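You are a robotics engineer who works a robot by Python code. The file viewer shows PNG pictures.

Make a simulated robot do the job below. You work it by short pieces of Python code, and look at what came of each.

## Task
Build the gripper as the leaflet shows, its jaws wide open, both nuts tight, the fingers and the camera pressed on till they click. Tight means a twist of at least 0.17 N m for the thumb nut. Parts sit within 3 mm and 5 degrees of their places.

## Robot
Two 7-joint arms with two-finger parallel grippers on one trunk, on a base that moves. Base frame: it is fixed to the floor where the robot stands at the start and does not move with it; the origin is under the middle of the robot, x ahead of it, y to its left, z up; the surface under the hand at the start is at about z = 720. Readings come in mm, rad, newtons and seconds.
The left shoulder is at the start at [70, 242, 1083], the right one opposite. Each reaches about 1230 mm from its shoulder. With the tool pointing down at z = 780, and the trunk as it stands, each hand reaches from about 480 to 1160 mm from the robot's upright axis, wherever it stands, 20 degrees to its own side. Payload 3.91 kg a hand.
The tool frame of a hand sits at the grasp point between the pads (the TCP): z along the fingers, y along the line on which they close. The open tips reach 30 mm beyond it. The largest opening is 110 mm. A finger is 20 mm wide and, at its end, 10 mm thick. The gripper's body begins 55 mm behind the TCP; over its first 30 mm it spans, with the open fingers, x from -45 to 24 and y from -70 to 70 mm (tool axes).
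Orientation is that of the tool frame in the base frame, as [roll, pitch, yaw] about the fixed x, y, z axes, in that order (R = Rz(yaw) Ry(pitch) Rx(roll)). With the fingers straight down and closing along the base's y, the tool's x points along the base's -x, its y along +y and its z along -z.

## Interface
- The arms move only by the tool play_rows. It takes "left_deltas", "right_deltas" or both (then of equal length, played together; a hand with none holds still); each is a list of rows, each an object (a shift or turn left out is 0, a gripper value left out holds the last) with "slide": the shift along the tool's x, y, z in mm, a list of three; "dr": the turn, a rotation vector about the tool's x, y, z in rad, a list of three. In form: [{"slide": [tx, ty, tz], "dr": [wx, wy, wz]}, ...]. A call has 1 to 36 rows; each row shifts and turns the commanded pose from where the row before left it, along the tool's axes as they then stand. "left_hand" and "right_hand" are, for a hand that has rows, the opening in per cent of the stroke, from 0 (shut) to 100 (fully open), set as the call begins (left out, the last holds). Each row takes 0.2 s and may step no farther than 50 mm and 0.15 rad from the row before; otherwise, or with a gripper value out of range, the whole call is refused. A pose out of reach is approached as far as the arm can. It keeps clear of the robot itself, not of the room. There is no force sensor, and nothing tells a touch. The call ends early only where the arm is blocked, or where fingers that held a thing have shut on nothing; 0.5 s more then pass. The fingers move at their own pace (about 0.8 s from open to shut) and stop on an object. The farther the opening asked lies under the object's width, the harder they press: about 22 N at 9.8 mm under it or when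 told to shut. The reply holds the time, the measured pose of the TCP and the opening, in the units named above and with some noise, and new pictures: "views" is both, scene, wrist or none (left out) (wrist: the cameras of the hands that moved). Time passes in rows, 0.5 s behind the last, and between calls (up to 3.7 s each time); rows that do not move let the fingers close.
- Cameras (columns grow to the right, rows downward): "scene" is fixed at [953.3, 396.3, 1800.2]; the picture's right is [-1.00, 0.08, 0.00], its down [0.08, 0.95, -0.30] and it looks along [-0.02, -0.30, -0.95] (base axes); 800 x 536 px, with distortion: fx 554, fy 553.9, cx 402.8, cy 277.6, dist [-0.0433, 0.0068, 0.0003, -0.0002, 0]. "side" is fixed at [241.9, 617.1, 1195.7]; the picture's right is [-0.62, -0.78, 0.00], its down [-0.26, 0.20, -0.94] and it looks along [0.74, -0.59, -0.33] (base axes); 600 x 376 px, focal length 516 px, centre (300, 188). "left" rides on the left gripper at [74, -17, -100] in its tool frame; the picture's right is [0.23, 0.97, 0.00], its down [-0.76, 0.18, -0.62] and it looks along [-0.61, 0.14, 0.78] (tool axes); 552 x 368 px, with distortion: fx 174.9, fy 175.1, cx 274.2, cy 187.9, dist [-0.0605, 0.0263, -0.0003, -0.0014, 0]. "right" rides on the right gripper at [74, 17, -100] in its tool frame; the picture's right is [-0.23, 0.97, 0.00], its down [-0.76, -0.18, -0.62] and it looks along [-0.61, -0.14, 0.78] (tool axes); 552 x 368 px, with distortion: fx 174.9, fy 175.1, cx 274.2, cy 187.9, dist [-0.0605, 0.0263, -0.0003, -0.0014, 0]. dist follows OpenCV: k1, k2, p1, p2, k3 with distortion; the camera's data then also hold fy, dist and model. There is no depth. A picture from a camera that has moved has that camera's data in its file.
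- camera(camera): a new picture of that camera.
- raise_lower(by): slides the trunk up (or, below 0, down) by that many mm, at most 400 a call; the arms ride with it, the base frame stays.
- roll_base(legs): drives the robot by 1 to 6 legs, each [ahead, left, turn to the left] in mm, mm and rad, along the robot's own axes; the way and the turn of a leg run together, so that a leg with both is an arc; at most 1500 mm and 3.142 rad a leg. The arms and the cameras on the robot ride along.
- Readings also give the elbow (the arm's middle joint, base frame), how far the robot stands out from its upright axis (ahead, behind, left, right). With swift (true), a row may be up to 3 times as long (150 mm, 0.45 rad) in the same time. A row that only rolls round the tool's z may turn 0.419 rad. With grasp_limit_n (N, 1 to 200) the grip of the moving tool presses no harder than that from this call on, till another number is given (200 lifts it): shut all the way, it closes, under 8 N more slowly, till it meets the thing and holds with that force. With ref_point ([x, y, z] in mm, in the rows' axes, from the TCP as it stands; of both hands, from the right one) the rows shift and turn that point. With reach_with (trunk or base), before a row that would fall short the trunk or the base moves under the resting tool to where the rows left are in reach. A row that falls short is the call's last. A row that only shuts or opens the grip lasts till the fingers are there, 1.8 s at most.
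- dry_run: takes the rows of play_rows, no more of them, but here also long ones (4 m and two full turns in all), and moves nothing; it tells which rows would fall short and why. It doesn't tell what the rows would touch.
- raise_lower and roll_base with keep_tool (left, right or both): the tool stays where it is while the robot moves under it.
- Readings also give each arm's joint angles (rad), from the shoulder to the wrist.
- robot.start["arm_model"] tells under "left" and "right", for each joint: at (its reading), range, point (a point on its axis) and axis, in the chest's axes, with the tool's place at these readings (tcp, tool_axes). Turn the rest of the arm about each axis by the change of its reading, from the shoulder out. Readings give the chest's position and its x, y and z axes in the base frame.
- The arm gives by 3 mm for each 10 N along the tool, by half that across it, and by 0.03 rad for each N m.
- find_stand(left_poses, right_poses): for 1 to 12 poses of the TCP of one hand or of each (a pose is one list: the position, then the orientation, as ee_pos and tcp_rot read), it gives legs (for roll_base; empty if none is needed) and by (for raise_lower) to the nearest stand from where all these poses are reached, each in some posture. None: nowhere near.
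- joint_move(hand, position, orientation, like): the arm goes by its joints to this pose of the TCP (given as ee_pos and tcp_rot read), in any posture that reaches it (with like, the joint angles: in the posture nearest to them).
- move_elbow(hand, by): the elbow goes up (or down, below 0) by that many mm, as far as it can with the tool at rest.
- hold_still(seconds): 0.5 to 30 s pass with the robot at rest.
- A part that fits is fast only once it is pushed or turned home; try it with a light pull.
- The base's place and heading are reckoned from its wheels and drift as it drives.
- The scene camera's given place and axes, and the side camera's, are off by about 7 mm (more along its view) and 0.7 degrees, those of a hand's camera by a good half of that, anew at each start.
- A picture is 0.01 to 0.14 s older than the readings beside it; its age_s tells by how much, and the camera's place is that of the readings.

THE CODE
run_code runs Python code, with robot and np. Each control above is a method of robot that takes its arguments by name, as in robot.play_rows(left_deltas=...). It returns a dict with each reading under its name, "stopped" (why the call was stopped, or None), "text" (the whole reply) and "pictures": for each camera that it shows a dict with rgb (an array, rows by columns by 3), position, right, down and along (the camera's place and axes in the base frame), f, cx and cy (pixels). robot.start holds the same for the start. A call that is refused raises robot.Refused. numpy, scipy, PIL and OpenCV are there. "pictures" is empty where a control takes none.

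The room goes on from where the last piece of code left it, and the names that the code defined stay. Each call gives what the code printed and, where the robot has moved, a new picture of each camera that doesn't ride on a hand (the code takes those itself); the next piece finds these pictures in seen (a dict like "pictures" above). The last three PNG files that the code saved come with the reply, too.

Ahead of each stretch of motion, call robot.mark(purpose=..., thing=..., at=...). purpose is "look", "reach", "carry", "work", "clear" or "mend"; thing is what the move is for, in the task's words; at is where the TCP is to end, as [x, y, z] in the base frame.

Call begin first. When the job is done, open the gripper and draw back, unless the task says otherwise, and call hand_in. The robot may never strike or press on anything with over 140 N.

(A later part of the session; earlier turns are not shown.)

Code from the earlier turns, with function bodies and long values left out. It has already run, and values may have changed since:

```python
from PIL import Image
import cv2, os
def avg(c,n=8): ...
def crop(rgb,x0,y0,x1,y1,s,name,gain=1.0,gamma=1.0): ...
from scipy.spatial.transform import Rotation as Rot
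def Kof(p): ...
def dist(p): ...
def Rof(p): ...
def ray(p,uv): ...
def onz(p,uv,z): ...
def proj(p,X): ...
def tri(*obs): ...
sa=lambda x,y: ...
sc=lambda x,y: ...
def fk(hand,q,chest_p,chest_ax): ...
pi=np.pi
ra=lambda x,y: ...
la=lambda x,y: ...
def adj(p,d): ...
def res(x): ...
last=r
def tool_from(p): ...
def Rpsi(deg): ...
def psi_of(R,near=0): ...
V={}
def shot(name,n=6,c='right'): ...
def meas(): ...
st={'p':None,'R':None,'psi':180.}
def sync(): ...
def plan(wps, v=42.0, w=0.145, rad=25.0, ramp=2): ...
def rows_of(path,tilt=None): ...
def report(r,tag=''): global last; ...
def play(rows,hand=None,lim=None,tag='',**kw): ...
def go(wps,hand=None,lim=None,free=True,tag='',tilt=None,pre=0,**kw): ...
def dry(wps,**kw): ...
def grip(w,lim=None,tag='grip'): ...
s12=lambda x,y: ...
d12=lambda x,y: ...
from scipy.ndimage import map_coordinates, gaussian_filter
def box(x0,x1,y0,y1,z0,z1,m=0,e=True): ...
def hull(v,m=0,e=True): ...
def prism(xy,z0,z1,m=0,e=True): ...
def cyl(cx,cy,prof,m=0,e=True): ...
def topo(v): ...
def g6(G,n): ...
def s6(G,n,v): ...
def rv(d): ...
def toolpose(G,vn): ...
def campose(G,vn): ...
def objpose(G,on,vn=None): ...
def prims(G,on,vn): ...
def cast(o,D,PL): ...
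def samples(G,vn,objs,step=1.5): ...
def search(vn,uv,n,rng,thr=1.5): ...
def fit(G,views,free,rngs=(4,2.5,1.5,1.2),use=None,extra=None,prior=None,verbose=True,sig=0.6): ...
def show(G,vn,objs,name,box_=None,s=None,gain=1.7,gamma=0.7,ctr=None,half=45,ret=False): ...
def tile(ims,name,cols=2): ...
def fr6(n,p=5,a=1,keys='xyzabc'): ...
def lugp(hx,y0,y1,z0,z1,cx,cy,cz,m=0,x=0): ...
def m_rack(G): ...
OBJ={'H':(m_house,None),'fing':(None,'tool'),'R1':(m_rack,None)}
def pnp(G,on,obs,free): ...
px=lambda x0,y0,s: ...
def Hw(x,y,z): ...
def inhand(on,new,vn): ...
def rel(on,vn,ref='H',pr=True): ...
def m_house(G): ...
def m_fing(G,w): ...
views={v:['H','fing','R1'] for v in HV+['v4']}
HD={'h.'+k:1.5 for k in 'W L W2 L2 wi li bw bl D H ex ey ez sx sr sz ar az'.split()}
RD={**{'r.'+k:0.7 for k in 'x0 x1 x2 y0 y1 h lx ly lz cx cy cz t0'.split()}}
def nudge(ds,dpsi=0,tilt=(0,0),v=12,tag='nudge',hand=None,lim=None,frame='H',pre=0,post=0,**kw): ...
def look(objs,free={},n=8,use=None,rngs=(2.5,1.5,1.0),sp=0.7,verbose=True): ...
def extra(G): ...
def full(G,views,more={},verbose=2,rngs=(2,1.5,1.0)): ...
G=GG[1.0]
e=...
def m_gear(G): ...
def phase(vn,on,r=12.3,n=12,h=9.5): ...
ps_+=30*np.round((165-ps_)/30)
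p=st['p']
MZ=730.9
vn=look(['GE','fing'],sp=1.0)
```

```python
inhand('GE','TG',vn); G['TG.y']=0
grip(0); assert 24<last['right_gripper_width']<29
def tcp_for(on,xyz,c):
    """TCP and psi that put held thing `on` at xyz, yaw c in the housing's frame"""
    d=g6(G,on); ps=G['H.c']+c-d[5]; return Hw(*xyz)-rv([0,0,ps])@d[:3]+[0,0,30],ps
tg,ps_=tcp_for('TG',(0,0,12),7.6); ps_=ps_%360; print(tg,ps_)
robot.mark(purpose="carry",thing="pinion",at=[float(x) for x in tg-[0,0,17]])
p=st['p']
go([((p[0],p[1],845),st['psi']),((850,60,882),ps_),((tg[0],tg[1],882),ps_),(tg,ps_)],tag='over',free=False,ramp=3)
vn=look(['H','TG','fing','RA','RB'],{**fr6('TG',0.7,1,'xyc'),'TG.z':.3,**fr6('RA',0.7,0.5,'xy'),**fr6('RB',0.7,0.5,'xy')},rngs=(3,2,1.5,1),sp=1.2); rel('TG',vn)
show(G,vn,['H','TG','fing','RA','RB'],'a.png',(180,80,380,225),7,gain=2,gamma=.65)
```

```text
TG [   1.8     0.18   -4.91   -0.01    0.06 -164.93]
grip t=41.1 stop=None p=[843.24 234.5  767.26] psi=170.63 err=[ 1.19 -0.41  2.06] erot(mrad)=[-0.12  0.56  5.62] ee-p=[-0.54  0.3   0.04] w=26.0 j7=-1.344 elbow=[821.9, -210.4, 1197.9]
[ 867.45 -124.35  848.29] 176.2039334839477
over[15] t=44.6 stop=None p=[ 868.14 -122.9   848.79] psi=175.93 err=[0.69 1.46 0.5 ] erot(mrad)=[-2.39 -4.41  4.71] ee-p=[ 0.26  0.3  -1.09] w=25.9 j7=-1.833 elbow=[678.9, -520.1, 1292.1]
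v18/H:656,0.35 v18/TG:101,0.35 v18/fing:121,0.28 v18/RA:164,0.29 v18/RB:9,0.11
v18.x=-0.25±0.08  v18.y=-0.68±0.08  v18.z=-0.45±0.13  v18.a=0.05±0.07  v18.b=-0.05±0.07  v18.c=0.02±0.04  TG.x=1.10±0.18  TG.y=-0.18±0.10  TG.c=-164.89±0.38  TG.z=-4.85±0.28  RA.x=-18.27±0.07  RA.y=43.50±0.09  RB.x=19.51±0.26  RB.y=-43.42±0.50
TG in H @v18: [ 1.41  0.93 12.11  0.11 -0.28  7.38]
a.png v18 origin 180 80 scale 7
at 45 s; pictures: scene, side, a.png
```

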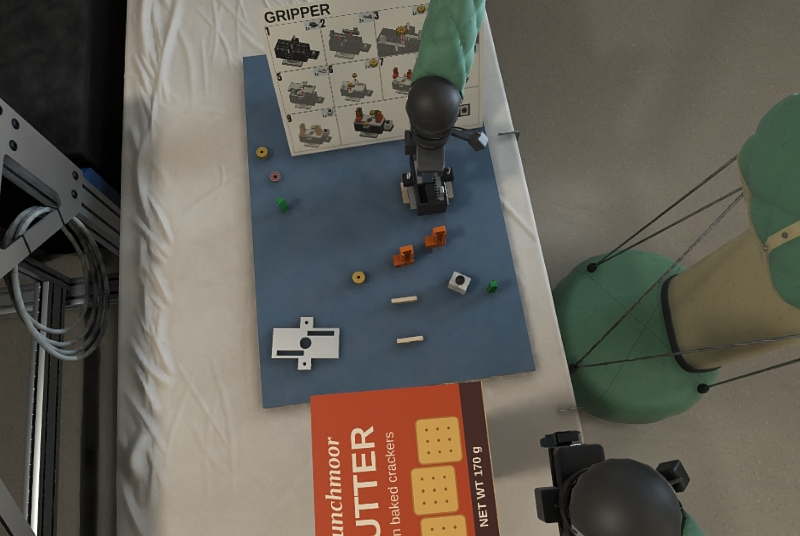

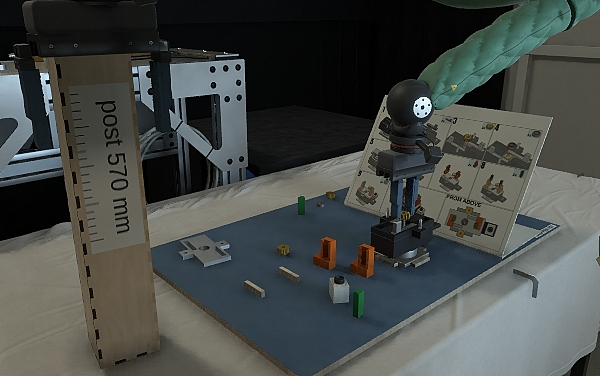

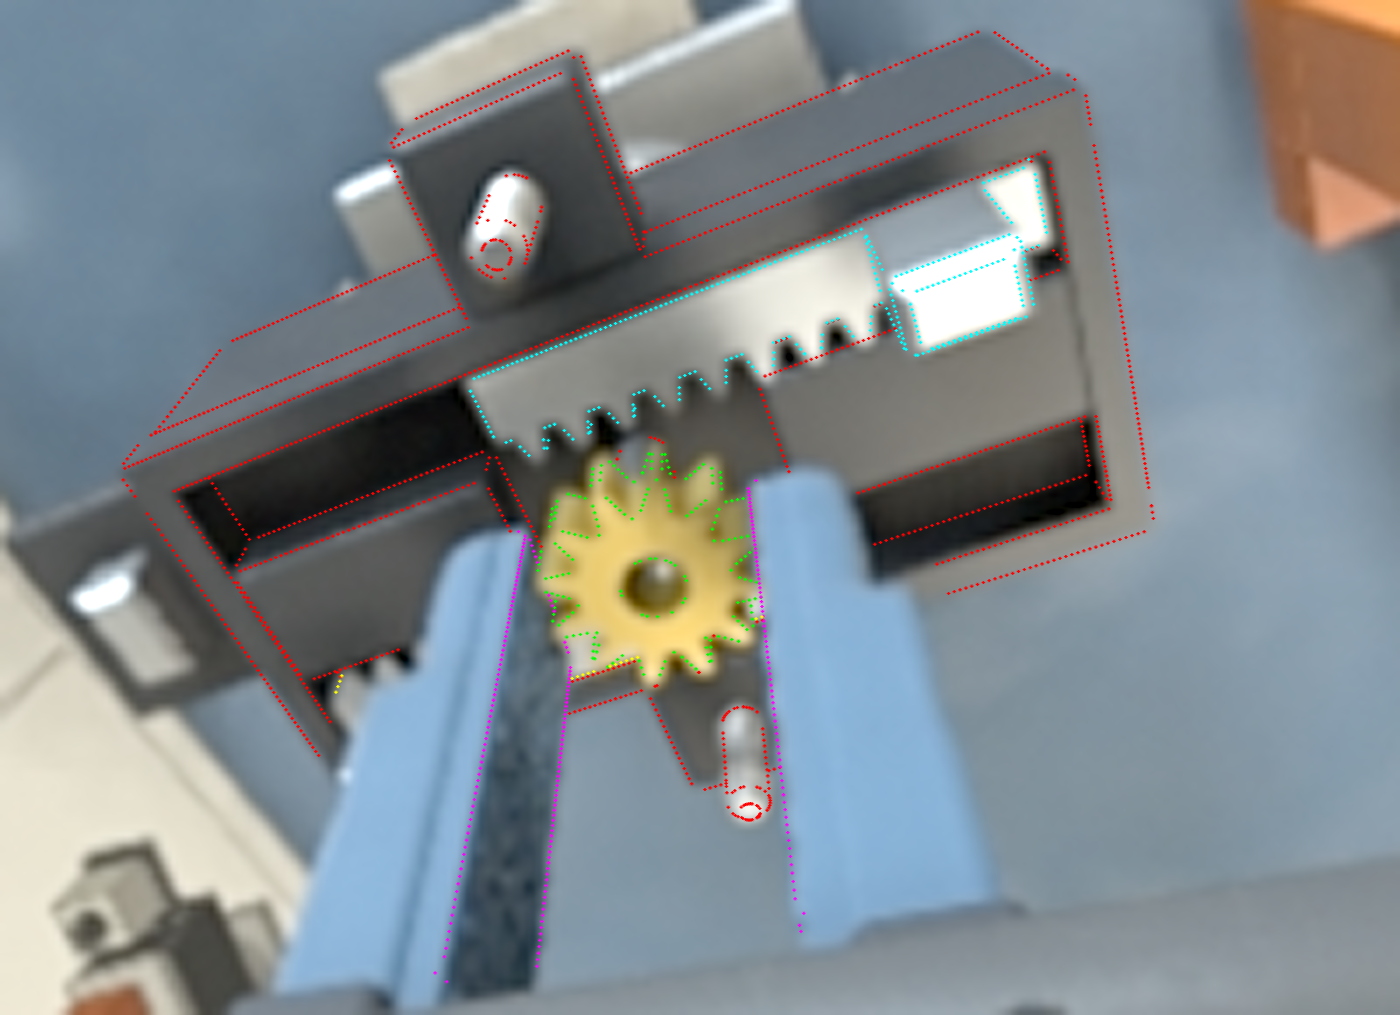

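```python
for v in ('v12','v14','v15'): views[v]=['H','T2','fing','RA']
views['v18']=['H','TG','fing','RA','RB']
more={**HD,'h.bz':1,**RD,'r.tb':.5,'r.tt':.3,**fr6('R1',3,3,'xyzc'),**fr6('R2',3,3,'xyzc'),**fr6('RA',1,1,'xyzc'),**fr6('T',1,1,'xyz'),**fr6('T2',1,1,'xyzc'),**fr6('TG',1,1,'xyzc')}
full(G,views,more,rngs=(1.5,1)); e=rel('TG','v18')
```

```text
v0/H:343,0.30 v0/fing:182,0.27 v0/R1:83,0.42 v1/H:405,0.31 v1/fing:151,0.33 v1/R1:111,0.40 v2/H:908,0.28 v2/fing:143,0.36 v2/R1:127,0.35 v2b/H:913,0.28 v2b/fing:138,0.33 v2b/R1:118,0.35 v3/H:1172,0.28 v3/fing:104,0.27 v3/R1:145,0.29 v4/H:1118,0.28 v4/fing:102,0.34 v4/R1:150,0.33 v5/H:1096,0.28 v5/fing:83,0.41 v5/T:47,0.36 v6/H:368,0.35 v6/fing:79,0.45 v6/T:47,0.30 v7/H:331,0.30 v7/fing:78,0.44 v7/T:47,0.24 v8/H:332,0.34 v8/fing:86,0.43 v8/T:36,0.23 v9/R2:174,0.41 v9/fing:124,0.35 v9/H:187,0.32 v10/R2:197,0.33 v10/fing:124,0.28 v11/H:867,0.37 v11/T2:146,0.28 v11/fing:75,0.39 v11/RA:312,0.22 v12/H:867,0.33 v12/T2:157,0.37 v12/fing:75,0.38 v12/RA:325,0.23 v14/H:887,0.36 v14/T2:143,0.27 v14/fing:77,0.41 v14/RA:331,0.21 v15/H:961,0.37 v15/T2:97,0.25 v15/fing:75,0.39 v15/RA:346,0.24 v18/H:659,0.33 v18/TG:100,0.33 v18/fing:121,0.26 v18/RA:164,0.30 v18/RB:9,0.16
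H.x=865.75±0.18  H.y=-124.14±0.21  H.z=801.32±0.28  H.c=3.79±0.05  he.x=-0.43±0.10  he.y=1.64±0.08  he.z=-2.02±0.18  he.a=0.14±0.03  he.b=-0.28±0.04  he.c=-0.06±0.04  f.gap=0.60±0.02  f.hx=9.70±0.04  h.W=29.02±0.03  h.L=63.51±0.07  h.W2=28.71±0.05  h.L2=63.20±0.07  h.wi=23.88±0.03  h.li=58.48±0.06  h.bw=9.78±0.02  h.bl=19.09±0.04  h.D=10.48±0.06  h.H=48.13±0.10  h.ex=50.75±0.06  h.ey=11.38±0.03  h.ez=15.38±0.08  h.sx=40.17±0.05  h.sr=3.08±0.02  h.sz=20.40±0.06  h.ar=4.03±0.03  h.az=7.65±0.04  h.bz=-0.73±0.02  r.x0=-4.47±0.04  r.x1=4.74±0.05  r.x2=8.89±0.06  r.y0=-58.69±0.08  r.y1=13.29±0.05  r.h=9.36±0.17  r.lx=4.53±0.03  r.ly=7.01±0.03  r.lz=31.45±0.18  r.cx=1.33±0.04  r.cy=1.50±0.04  r.cz=2.55±0.09  r.t0=8.41±0.04  r.tb=2.06±0.05  r.tt=0.61±0.06  R1.x=735.12±0.21  R1.y=-108.18±0.25  R1.z=731.26±0.46  R1.c=4.06±0.13  R2.x=1015.53±0.37  R2.y=152.42±0.43  R2.z=731.06±0.55  R2.c=-116.54±0.14  RA.x=-18.39±0.05  RA.y=43.58±0.05  RA.z=-9.97±0.19  RA.c=-0.04±0.06  T.x=-1.41±0.34  T.y=0.31±0.14  T.z=-15.19±0.66  T2.x=1.74±0.12  T2.y=-0.20±0.08  T2.z=-13.47±0.31  T2.c=90.14±0.11  TG.x=1.13±0.41  TG.y=-0.14±0.14  TG.z=-4.88±0.73  TG.c=-164.77±0.39
TG in H @v18: [ 1.35  0.99 12.27  0.1  -0.24  7.41]
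at 45 s; pictures: none, as the robot has not moved
```

```python
G['TG.x']=1.35; G['TG.z']=-5.25; G['TG.y']=-0.2
OB=['H','TG','fing','RA','RB']
nudge([-1.0,-0.9,-2.5],0.2,v=1.5,post=1)
vn=look(OB,sp=1.2,verbose=False); e=rel('TG',vn)
if np.hypot(*e[:2])<1.0:
    d=-e[:2]*0.7
    nudge([[*d,-0.7],[*d,0.8-e[2]]],0.0,v=3,post=1)
    vn=look(OB,{'TG.z':1},sp=1.2); e=rel('TG',vn)
tile([show(G,vn,o_,'',ctr='TG',half=35,s=11,ret=True,gain=1.5) for o_ in (OB,[])],'a.png')
```

```text
nudge[3] t=45.4 stop=None p=[ 867.66 -123.98  846.23] psi=176.46 err=[1.15 1.33 0.44] erot(mrad)=[ 0.35 -1.72 -0.94] ee-p=[-0.26  0.68  0.77] w=25.9 j7=-1.843 elbow=[679.6, -519.7, 1291.7]
TG in H @v19: [-0.8  -0.17 10.42 -0.02 -0.05  7.94]
nudge[5] t=46.7 stop=None p=[ 868.4  -123.71  837.8 ] psi=176.51 err=[1.34 1.45 1.64] erot(mrad)=[-6.49  2.53 -1.76] ee-p=[-1.2  -0.19  1.1 ] w=26.0 j7=-1.852 elbow=[684.2, -518.7, 1283.3]
v20/H:640,0.32 v20/TG:85,0.42 v20/fing:118,0.27 v20/RA:180,0.33 v20/RB:22,0.12
v20.x=-0.97±0.06  v20.y=-1.38±0.06  v20.z=0.66±0.11  v20.a=0.03±0.06  v20.b=-0.01±0.06  v20.c=0.07±0.04  TG.z=-3.70±0.24
TG in H @v20: [ 0.23 -0.45  3.44  0.42  0.09  8.01]
at 47 s; pictures: scene, side, a.png
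```

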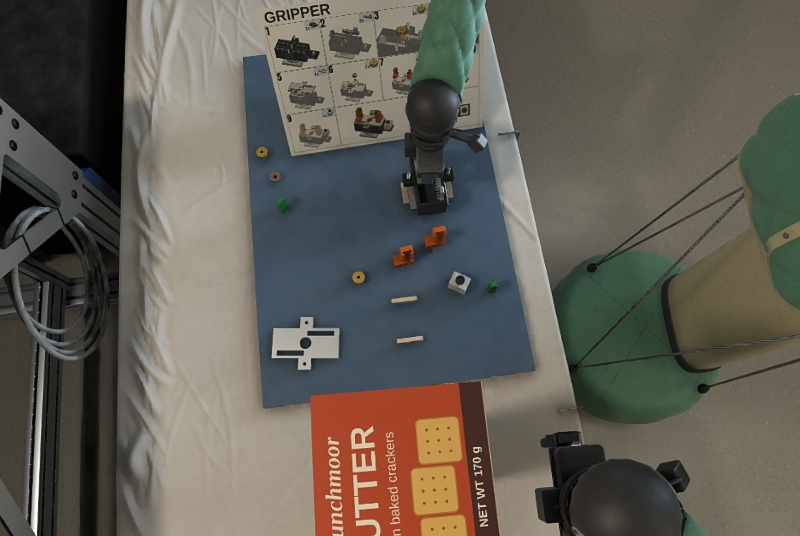

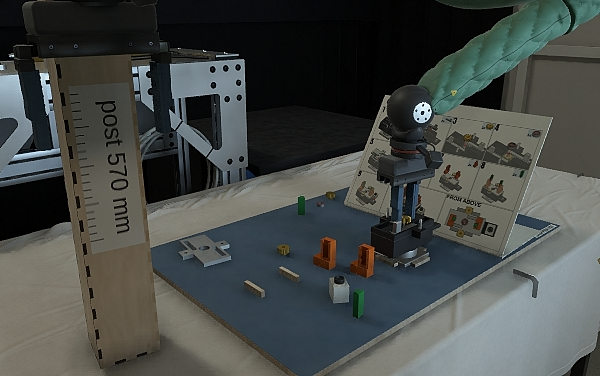

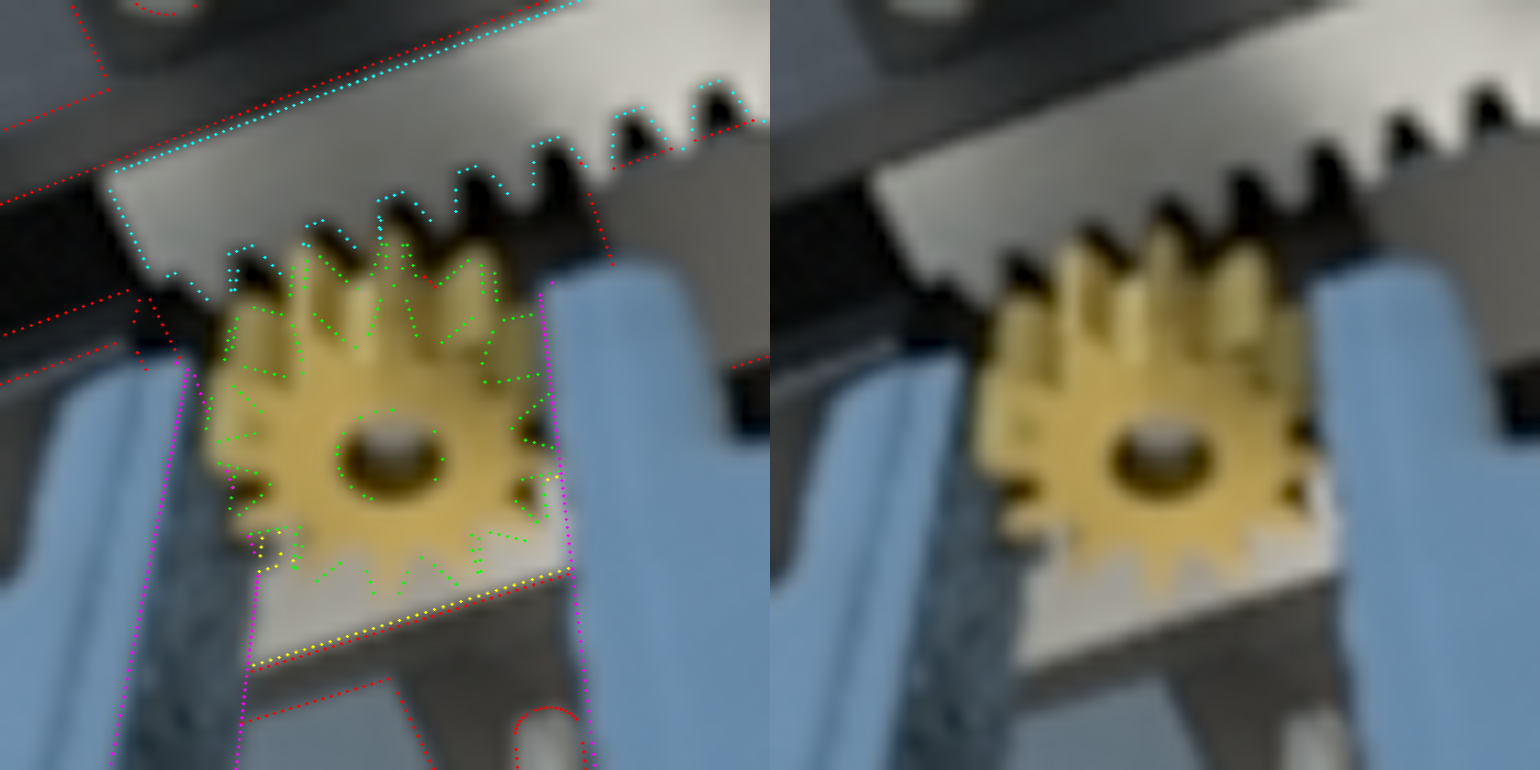

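```python
shot('d20',8,'side'); V['d20']['with']=vn
fit(G,{vn:OB},{**fr6('TG',1.5,8),},use=['TG'],rngs=(2.5,2,1.5,1)); e=rel('TG',vn); rel('fing',vn)
tile([show(G,vn,OB,'',ctr='TG',half=35,s=11,ret=True,gain=1.5),show(G,'d20',[],'',ctr='TG',half=25,s=15,ret=True),show(G,'v19',[],'',ctr='TG',half=35,s=11,ret=True,gain=1.5),show(G,'d20',OB,'',ctr='TG',half=25,s=15,ret=True)],'a.png')
```

```text
v20/TG:104,0.33
TG.x=1.90±0.55  TG.y=-0.30±0.23  TG.z=-4.21±0.90  TG.a=4.16±1.18  TG.b=7.30±1.35  TG.c=-164.16±0.51
TG in H @v20: [-0.3  -0.28  2.94  4.6   7.32  8.94]
fing in H @v20: [  1.55  -0.84   7.14  -0.4   -0.14 172.79]
at 47 s; pictures: a.png
```

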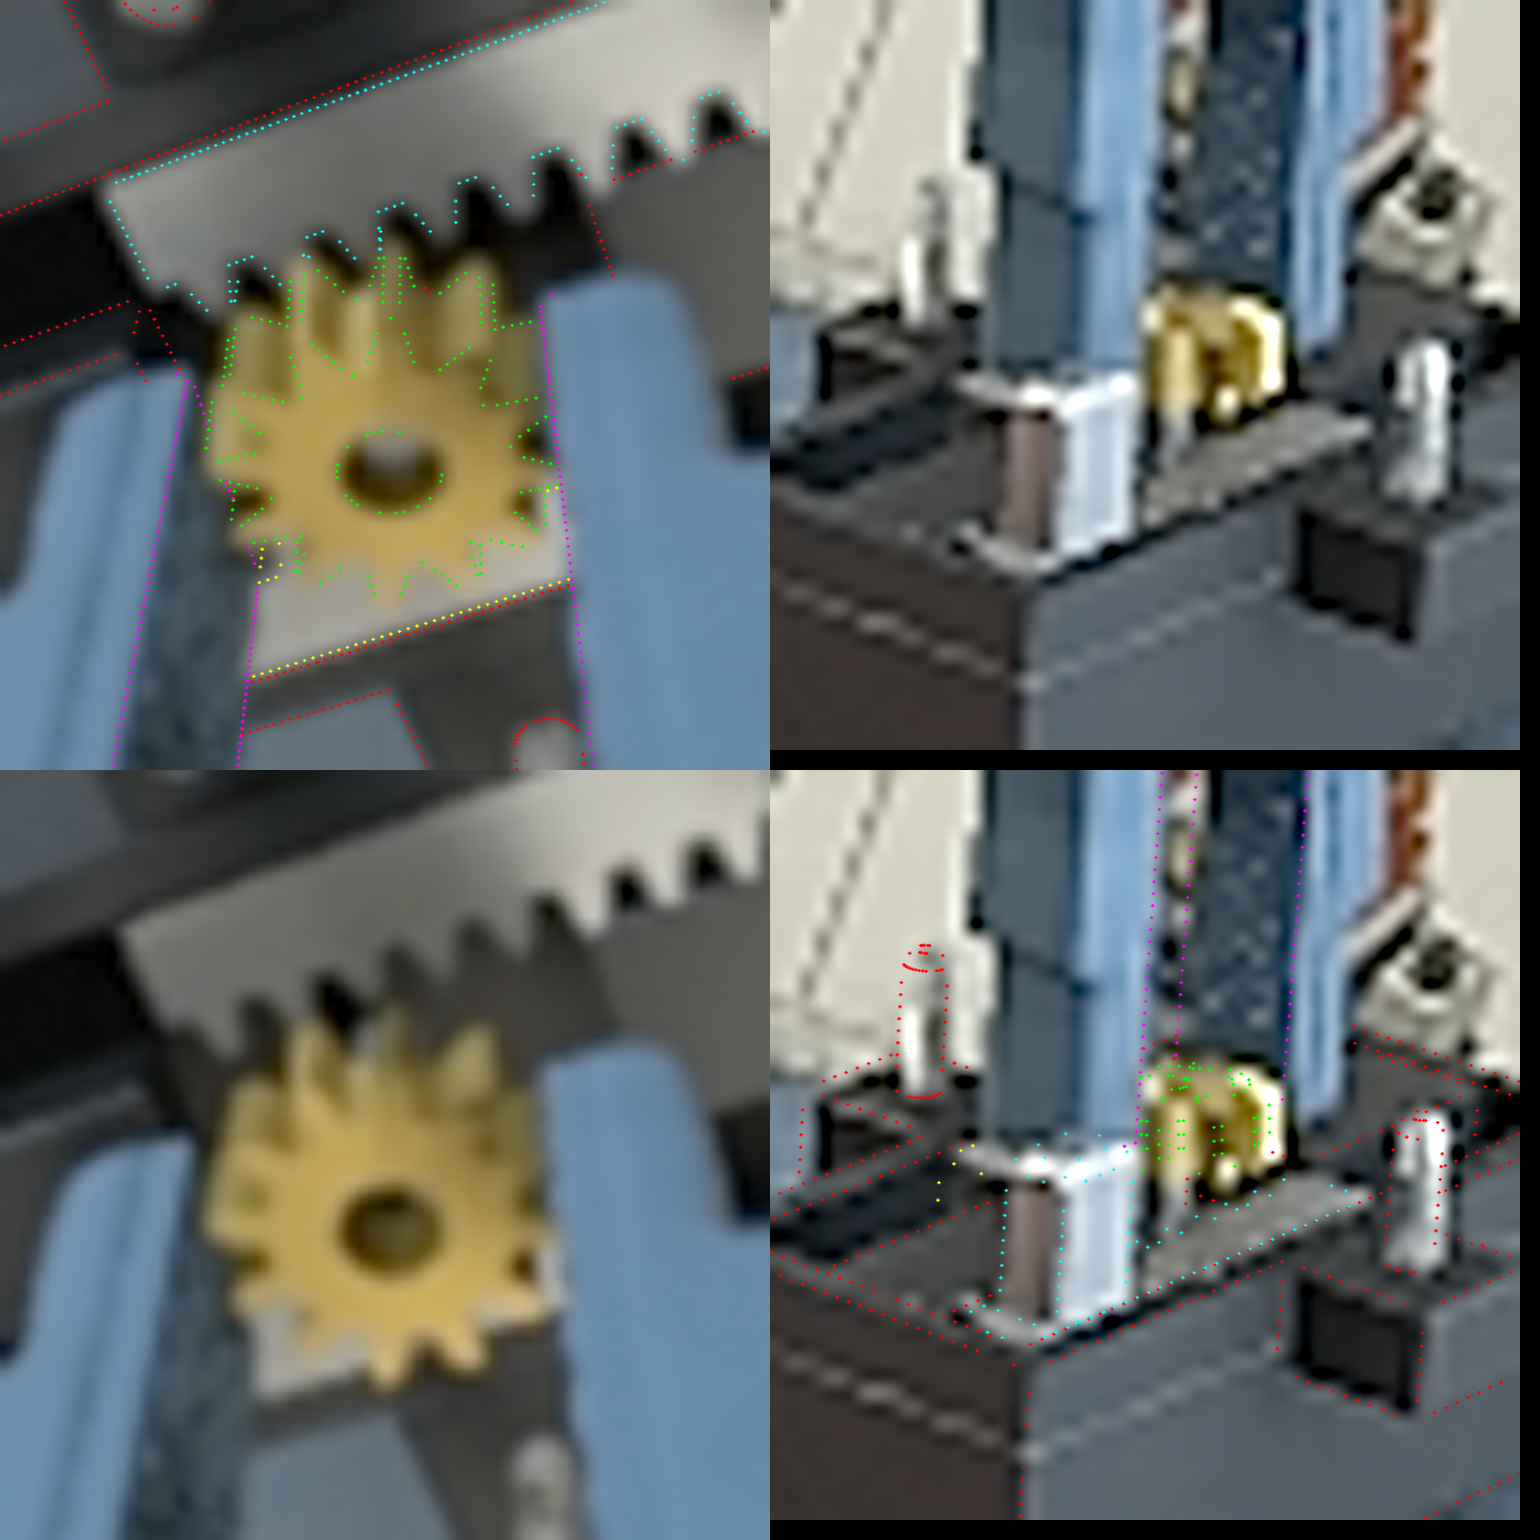

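```python
nudge([[-0.6,0.2,-0.3],[-0.6,0.2,-2.8]],0.0,v=1.5,post=1)
vn=look(OB,fr6('TG',1.0,8),sp=1.2,rngs=(2.5,2,1.5,1)); e=rel('TG',vn); rel('fing',vn); shot('dd',6,'side'); V['dd']['with']=vn
tile([show(G,vn,[],'',ctr='TG',half=35,s=11,ret=True,gain=1.5),show(G,'dd',[],'',ctr='TG',half=25,s=15,ret=True)],'a.png')
```

```text
nudge[4] t=47.8 stop=None p=[ 868.44 -122.81  837.3 ] psi=176.50 err=[1.99 2.19 3.93] erot(mrad)=[-7.   -2.89 -1.61] ee-p=[-1.84 -1.29 -1.3 ] w=26.0 j7=-1.845 elbow=[684.2, -518.7, 1283.3]
v21/H:647,0.34 v21/TG:104,0.35 v21/fing:117,0.28 v21/RA:179,0.30 v21/RB:23,0.16
v21.x=-1.40±0.06  v21.y=-2.11±0.06  v21.z=-0.73±0.11  v21.a=0.01±0.06  v21.b=0.03±0.06  v21.c=0.07±0.04  TG.x=1.83±0.44  TG.y=-0.35±0.21  TG.z=-4.21±0.71  TG.a=4.03±1.21  TG.b=6.47±1.41  TG.c=-164.08±0.55
TG in H @v21: [-0.43 -0.05  1.03  4.4   6.22  8.97]
fing in H @v21: [  1.33  -0.66   5.25  -0.41   0.14 172.78]
at 48 s; pictures: scene, side, a.png
```

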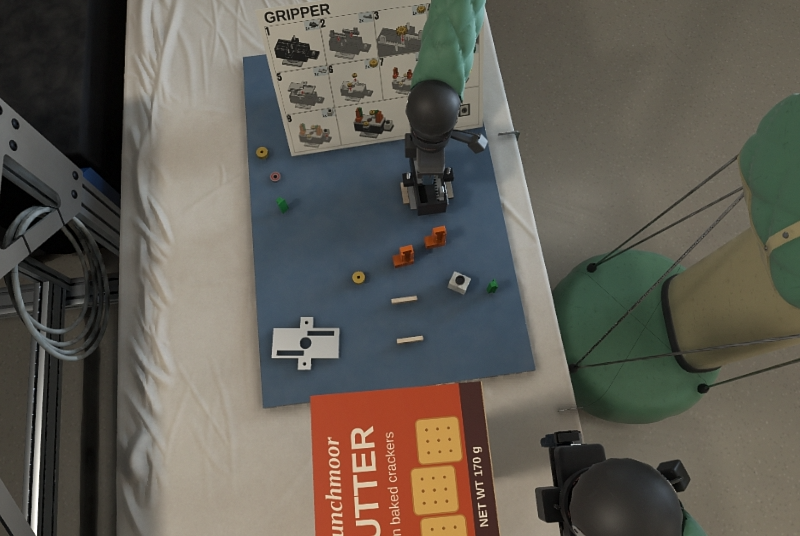

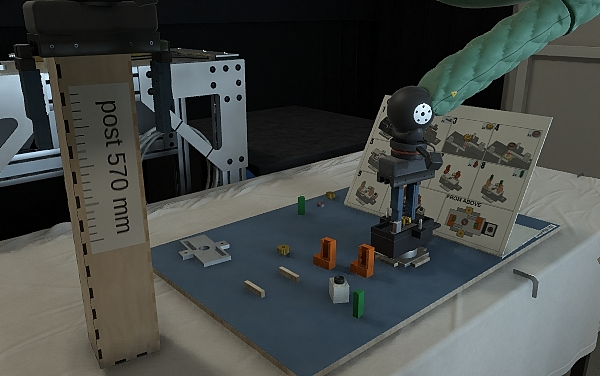

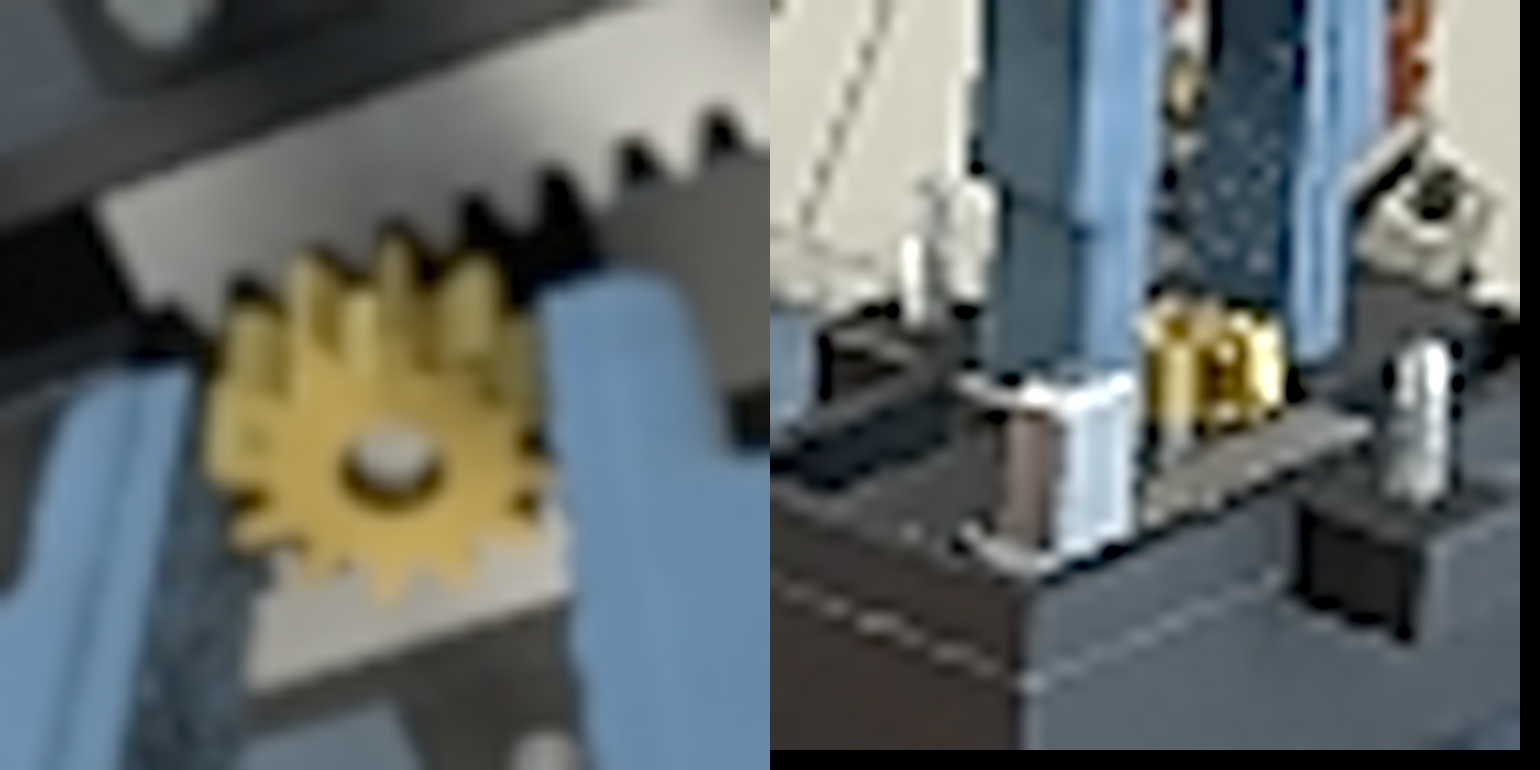

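```python
nudge([0,0,-3.2],-0.5,v=1.5,post=1)
vn=look(OB,fr6('TG',1.0,8),sp=1.5,rngs=(2.5,2,1.5,1)); e=rel('TG',vn); rel('fing',vn); shot('dd',6,'side'); V['dd']['with']=vn
tile([show(G,vn,[],'',ctr='TG',half=35,s=11,ret=True,gain=1.5),show(G,'dd',[],'',ctr='TG',half=25,s=15,ret=True)],'a.png')
```

```text
nudge[4] t=48.9 stop=None p=[ 867.57 -124.45  834.52] psi=175.94 err=[1.12 0.55 4.36] erot(mrad)=[-11.66  -2.95  -0.67] ee-p=[ 0.03  0.95 -0.22] w=26.0 j7=-1.838 elbow=[681.7, -520.6, 1283.0]
v22/H:660,0.33 v22/TG:109,0.36 v22/fing:114,0.27 v22/RA:182,0.31 v22/RB:28,0.19
v22.x=-0.82±0.06  v22.y=-0.51±0.05  v22.z=-0.27±0.10  v22.a=-0.00±0.06  v22.b=-0.02±0.06  v22.c=0.13±0.04  TG.x=1.82±0.44  TG.y=-0.53±0.22  TG.z=-3.89±0.70  TG.a=4.56±1.22  TG.b=6.01±1.38  TG.c=-163.76±0.56
TG in H @v22: [-0.63  0.26 -0.95  5.16  5.63  8.83]
fing in H @v22: [  1.08  -0.55   2.93  -0.67   0.19 172.29]
at 49 s; pictures: scene, side, a.png
```

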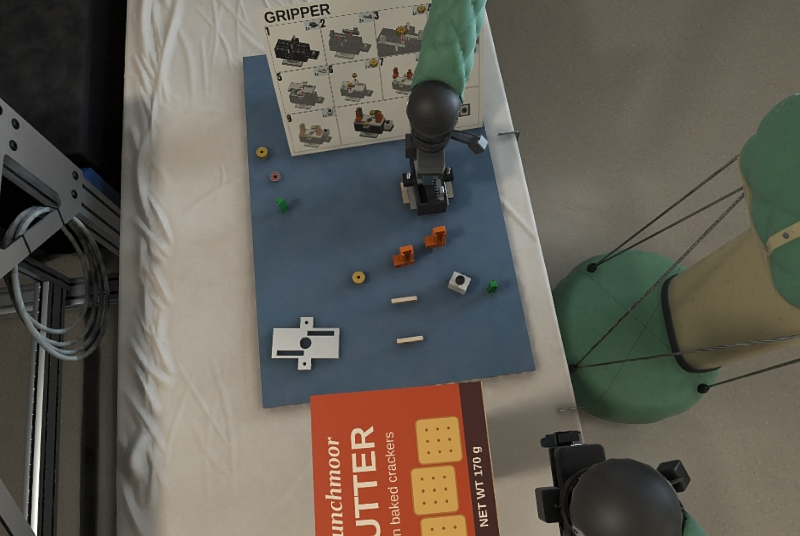

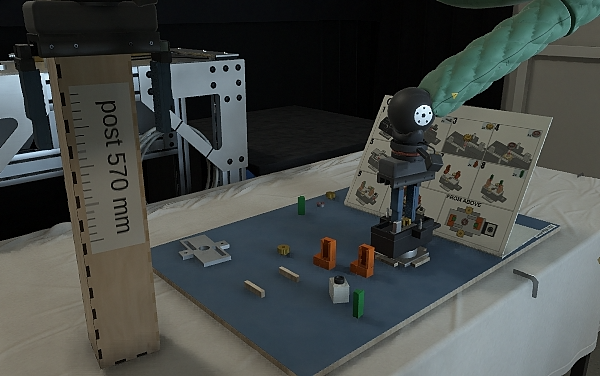

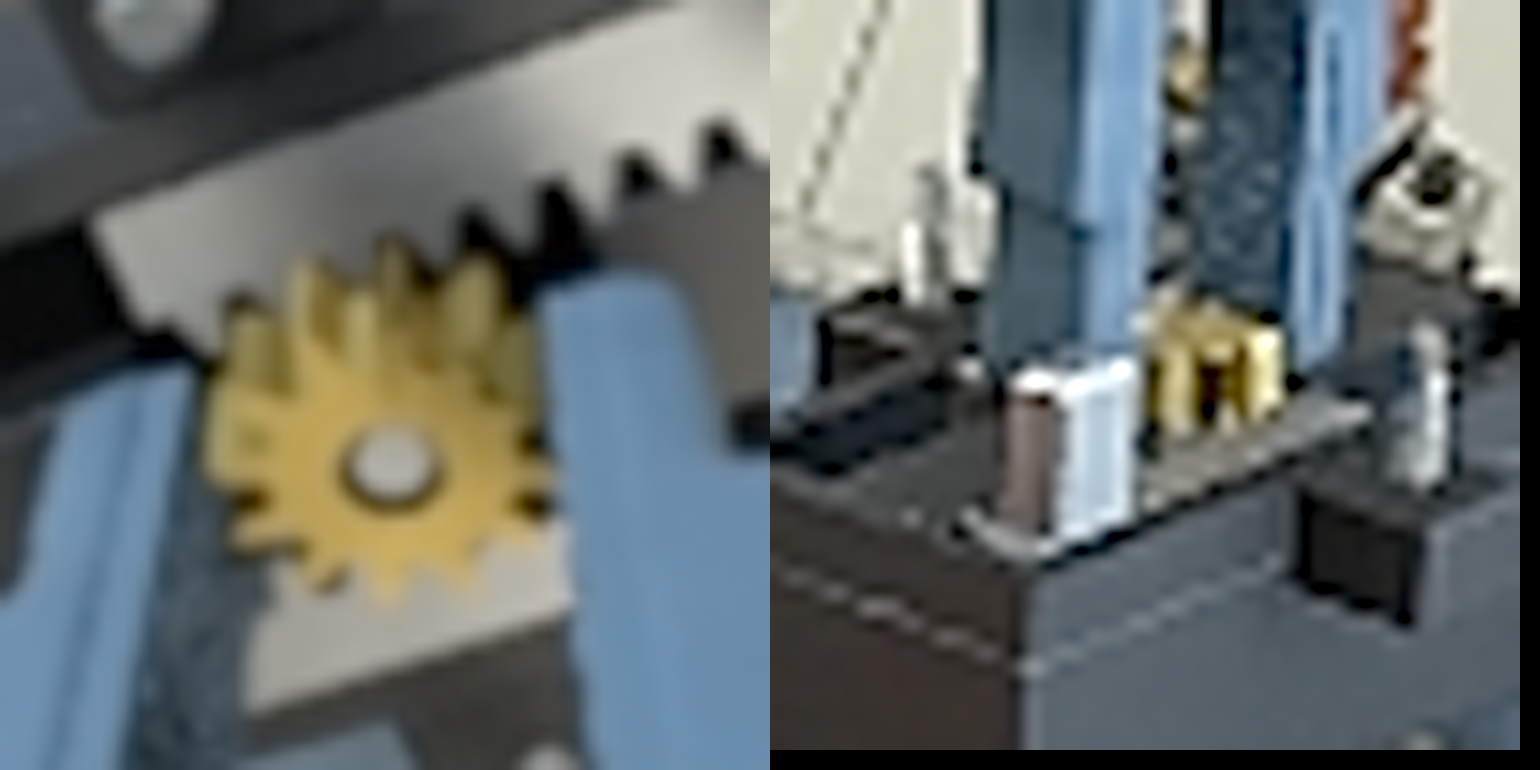

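```python
robot.mark(purpose="clear",thing="pinion",at=[float(x) for x in st['p']+[0,0,3]])
nudge([0,0,3],0,v=3,hand=36,post=1)
OBJ['GA']=(m_gear,'H'); s6(G,'GA',[0,0,-10.4,0,0,7.6]); OB=['H','GA','fing','RA','RB']
vn=look(OB,sp=1.5,use=['H']); rel('fing',vn); shot('dd',6,'side'); V['dd']['with']=vn
tile([show(G,vn,OB,'',ctr='GA',half=35,s=11,ret=True,gain=1.5),show(G,'dd',[],'',ctr='TG',half=25,s=15,ret=True)],'a.png')
```

```text
nudge[3] t=50.1 stop=None p=[ 866.93 -124.81  833.16] psi=175.96 err=[ 0.49  0.19 -0.01] erot(mrad)=[-0.78 -2.32 -1.  ] ee-p=[-1.23 -0.39  0.94] w=35.9 j7=-1.833 elbow=[679.2, -519.3, 1287.3]
v23/H:698,0.35
v23.x=-0.43±0.06  v23.y=-0.92±0.06  v23.z=-0.30±0.11  v23.a=-0.00±0.07  v23.b=0.02±0.06  v23.c=0.10±0.04
fing in H @v23: [  0.71  -1.63   1.53  -0.04   0.11 172.28]
at 50 s; pictures: scene, side, a.png
```

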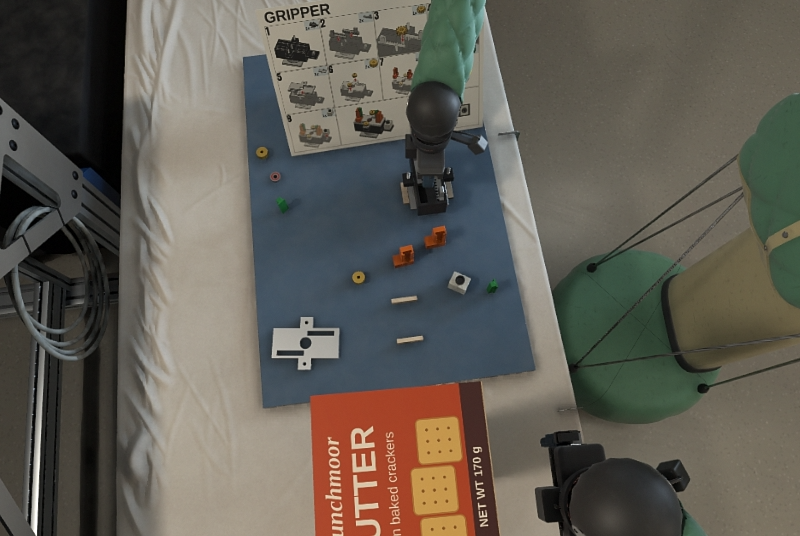

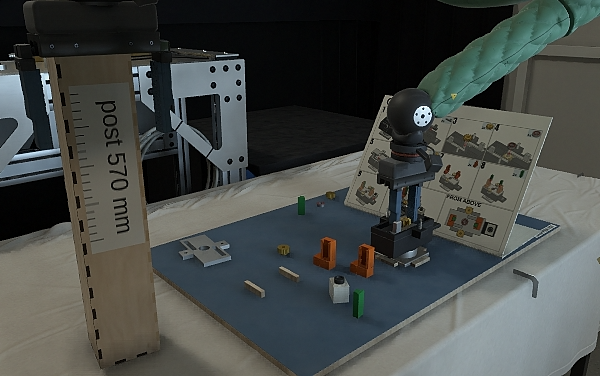

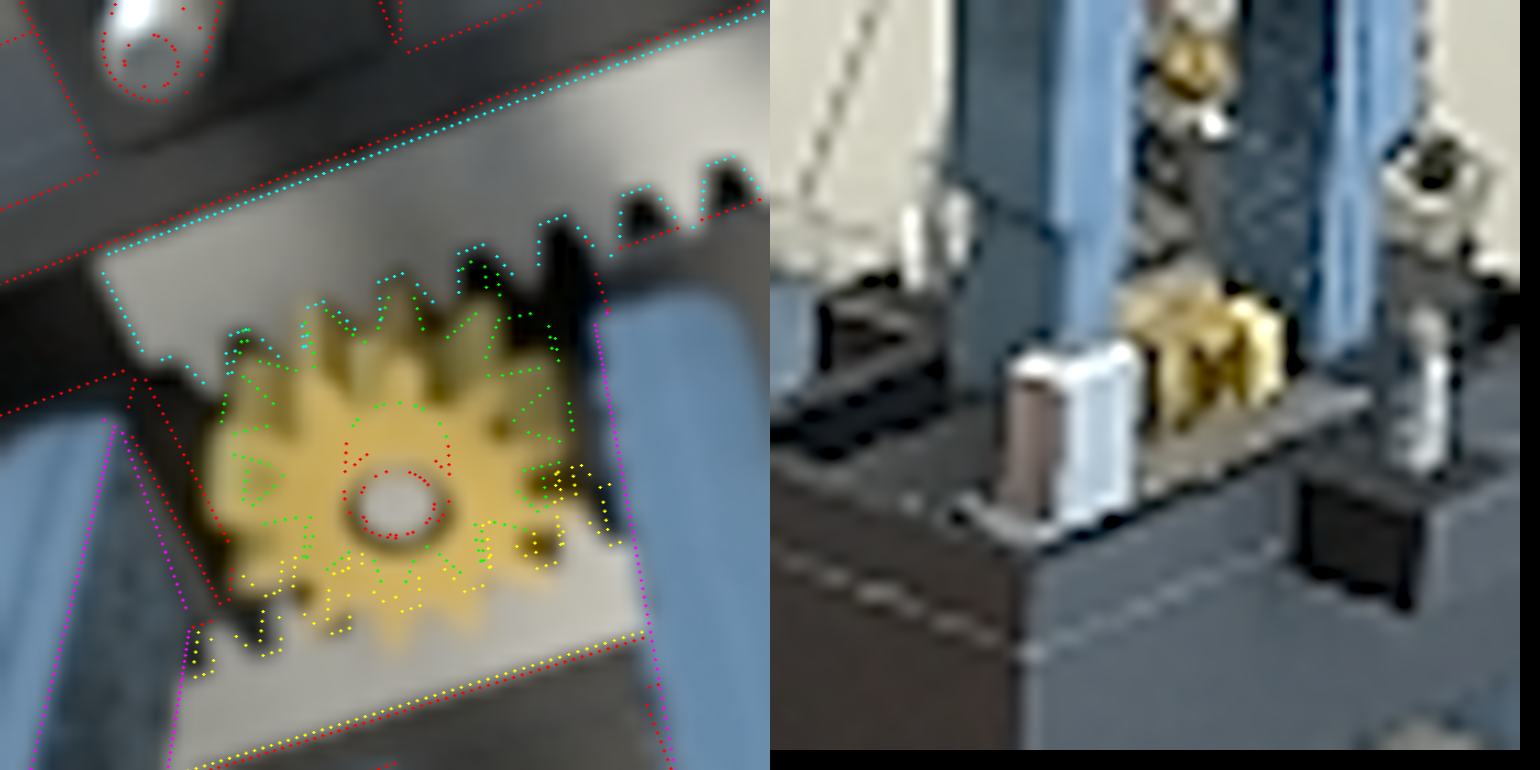

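```python
G['GA.z']=-1; shot(vn,20)
fit(G,{vn:OB,'dd':OB},{**fr6('GA',0.4,5),'GA.z':1.5,**fr6('RA',1,1,'xy'),**fr6('RB',1,1,'xy')},use=['GA','RA','RB'],rngs=(2,1.5,1,1)); print(phase(vn,'GA'))
tile([show(G,vn,o_,'',(195,125,335,215),s=11,ret=True,gain=1.8) for o_ in(OB,[])],'a.png',1)
def topview(objs,name,ext=22,s=20,frame='H',vn=None):
    A=np.full((2*ext*s,2*ext*s,3),255,np.uint8); hp,hR=objpose(G,frame,vn)
    for j,on in enumerate(objs):
        for q in prims(G,on,vn):
            v=(q['v']-hp)@hR; h=cv2.convexHull((np.c_[v[:,0]+ext,ext-v[:,1]]*s).astype(np.int32)); cv2.polylines(A,[h],True,[(200,0,0),(0,130,0),(0,0,200),(0,0,0)][j%4],1)
    Image.fromarray(A).save(name)
topview(['GA','RA','RB','H'],'b.png',s=16)
```

```text
v23/GA:115,0.39 v23/RA:188,0.31 v23/RB:26,0.29 dd/GA:48,0.46 dd/RA:50,0.32 dd/RB:8,0.51
GA.x=-0.39±0.22  GA.y=-0.15±0.17  GA.z=-1.17±0.34  GA.a=0.45±1.03  GA.b=5.00±1.10  GA.c=7.56±0.50  RA.x=-18.36±0.05  RA.y=43.57±0.06  RB.x=19.49±0.16  RB.y=-43.59±0.25
(np.float64(-0.5874451093286196), np.float64(10.288058234029345))
at 50 s; pictures: a.png, b.png
```

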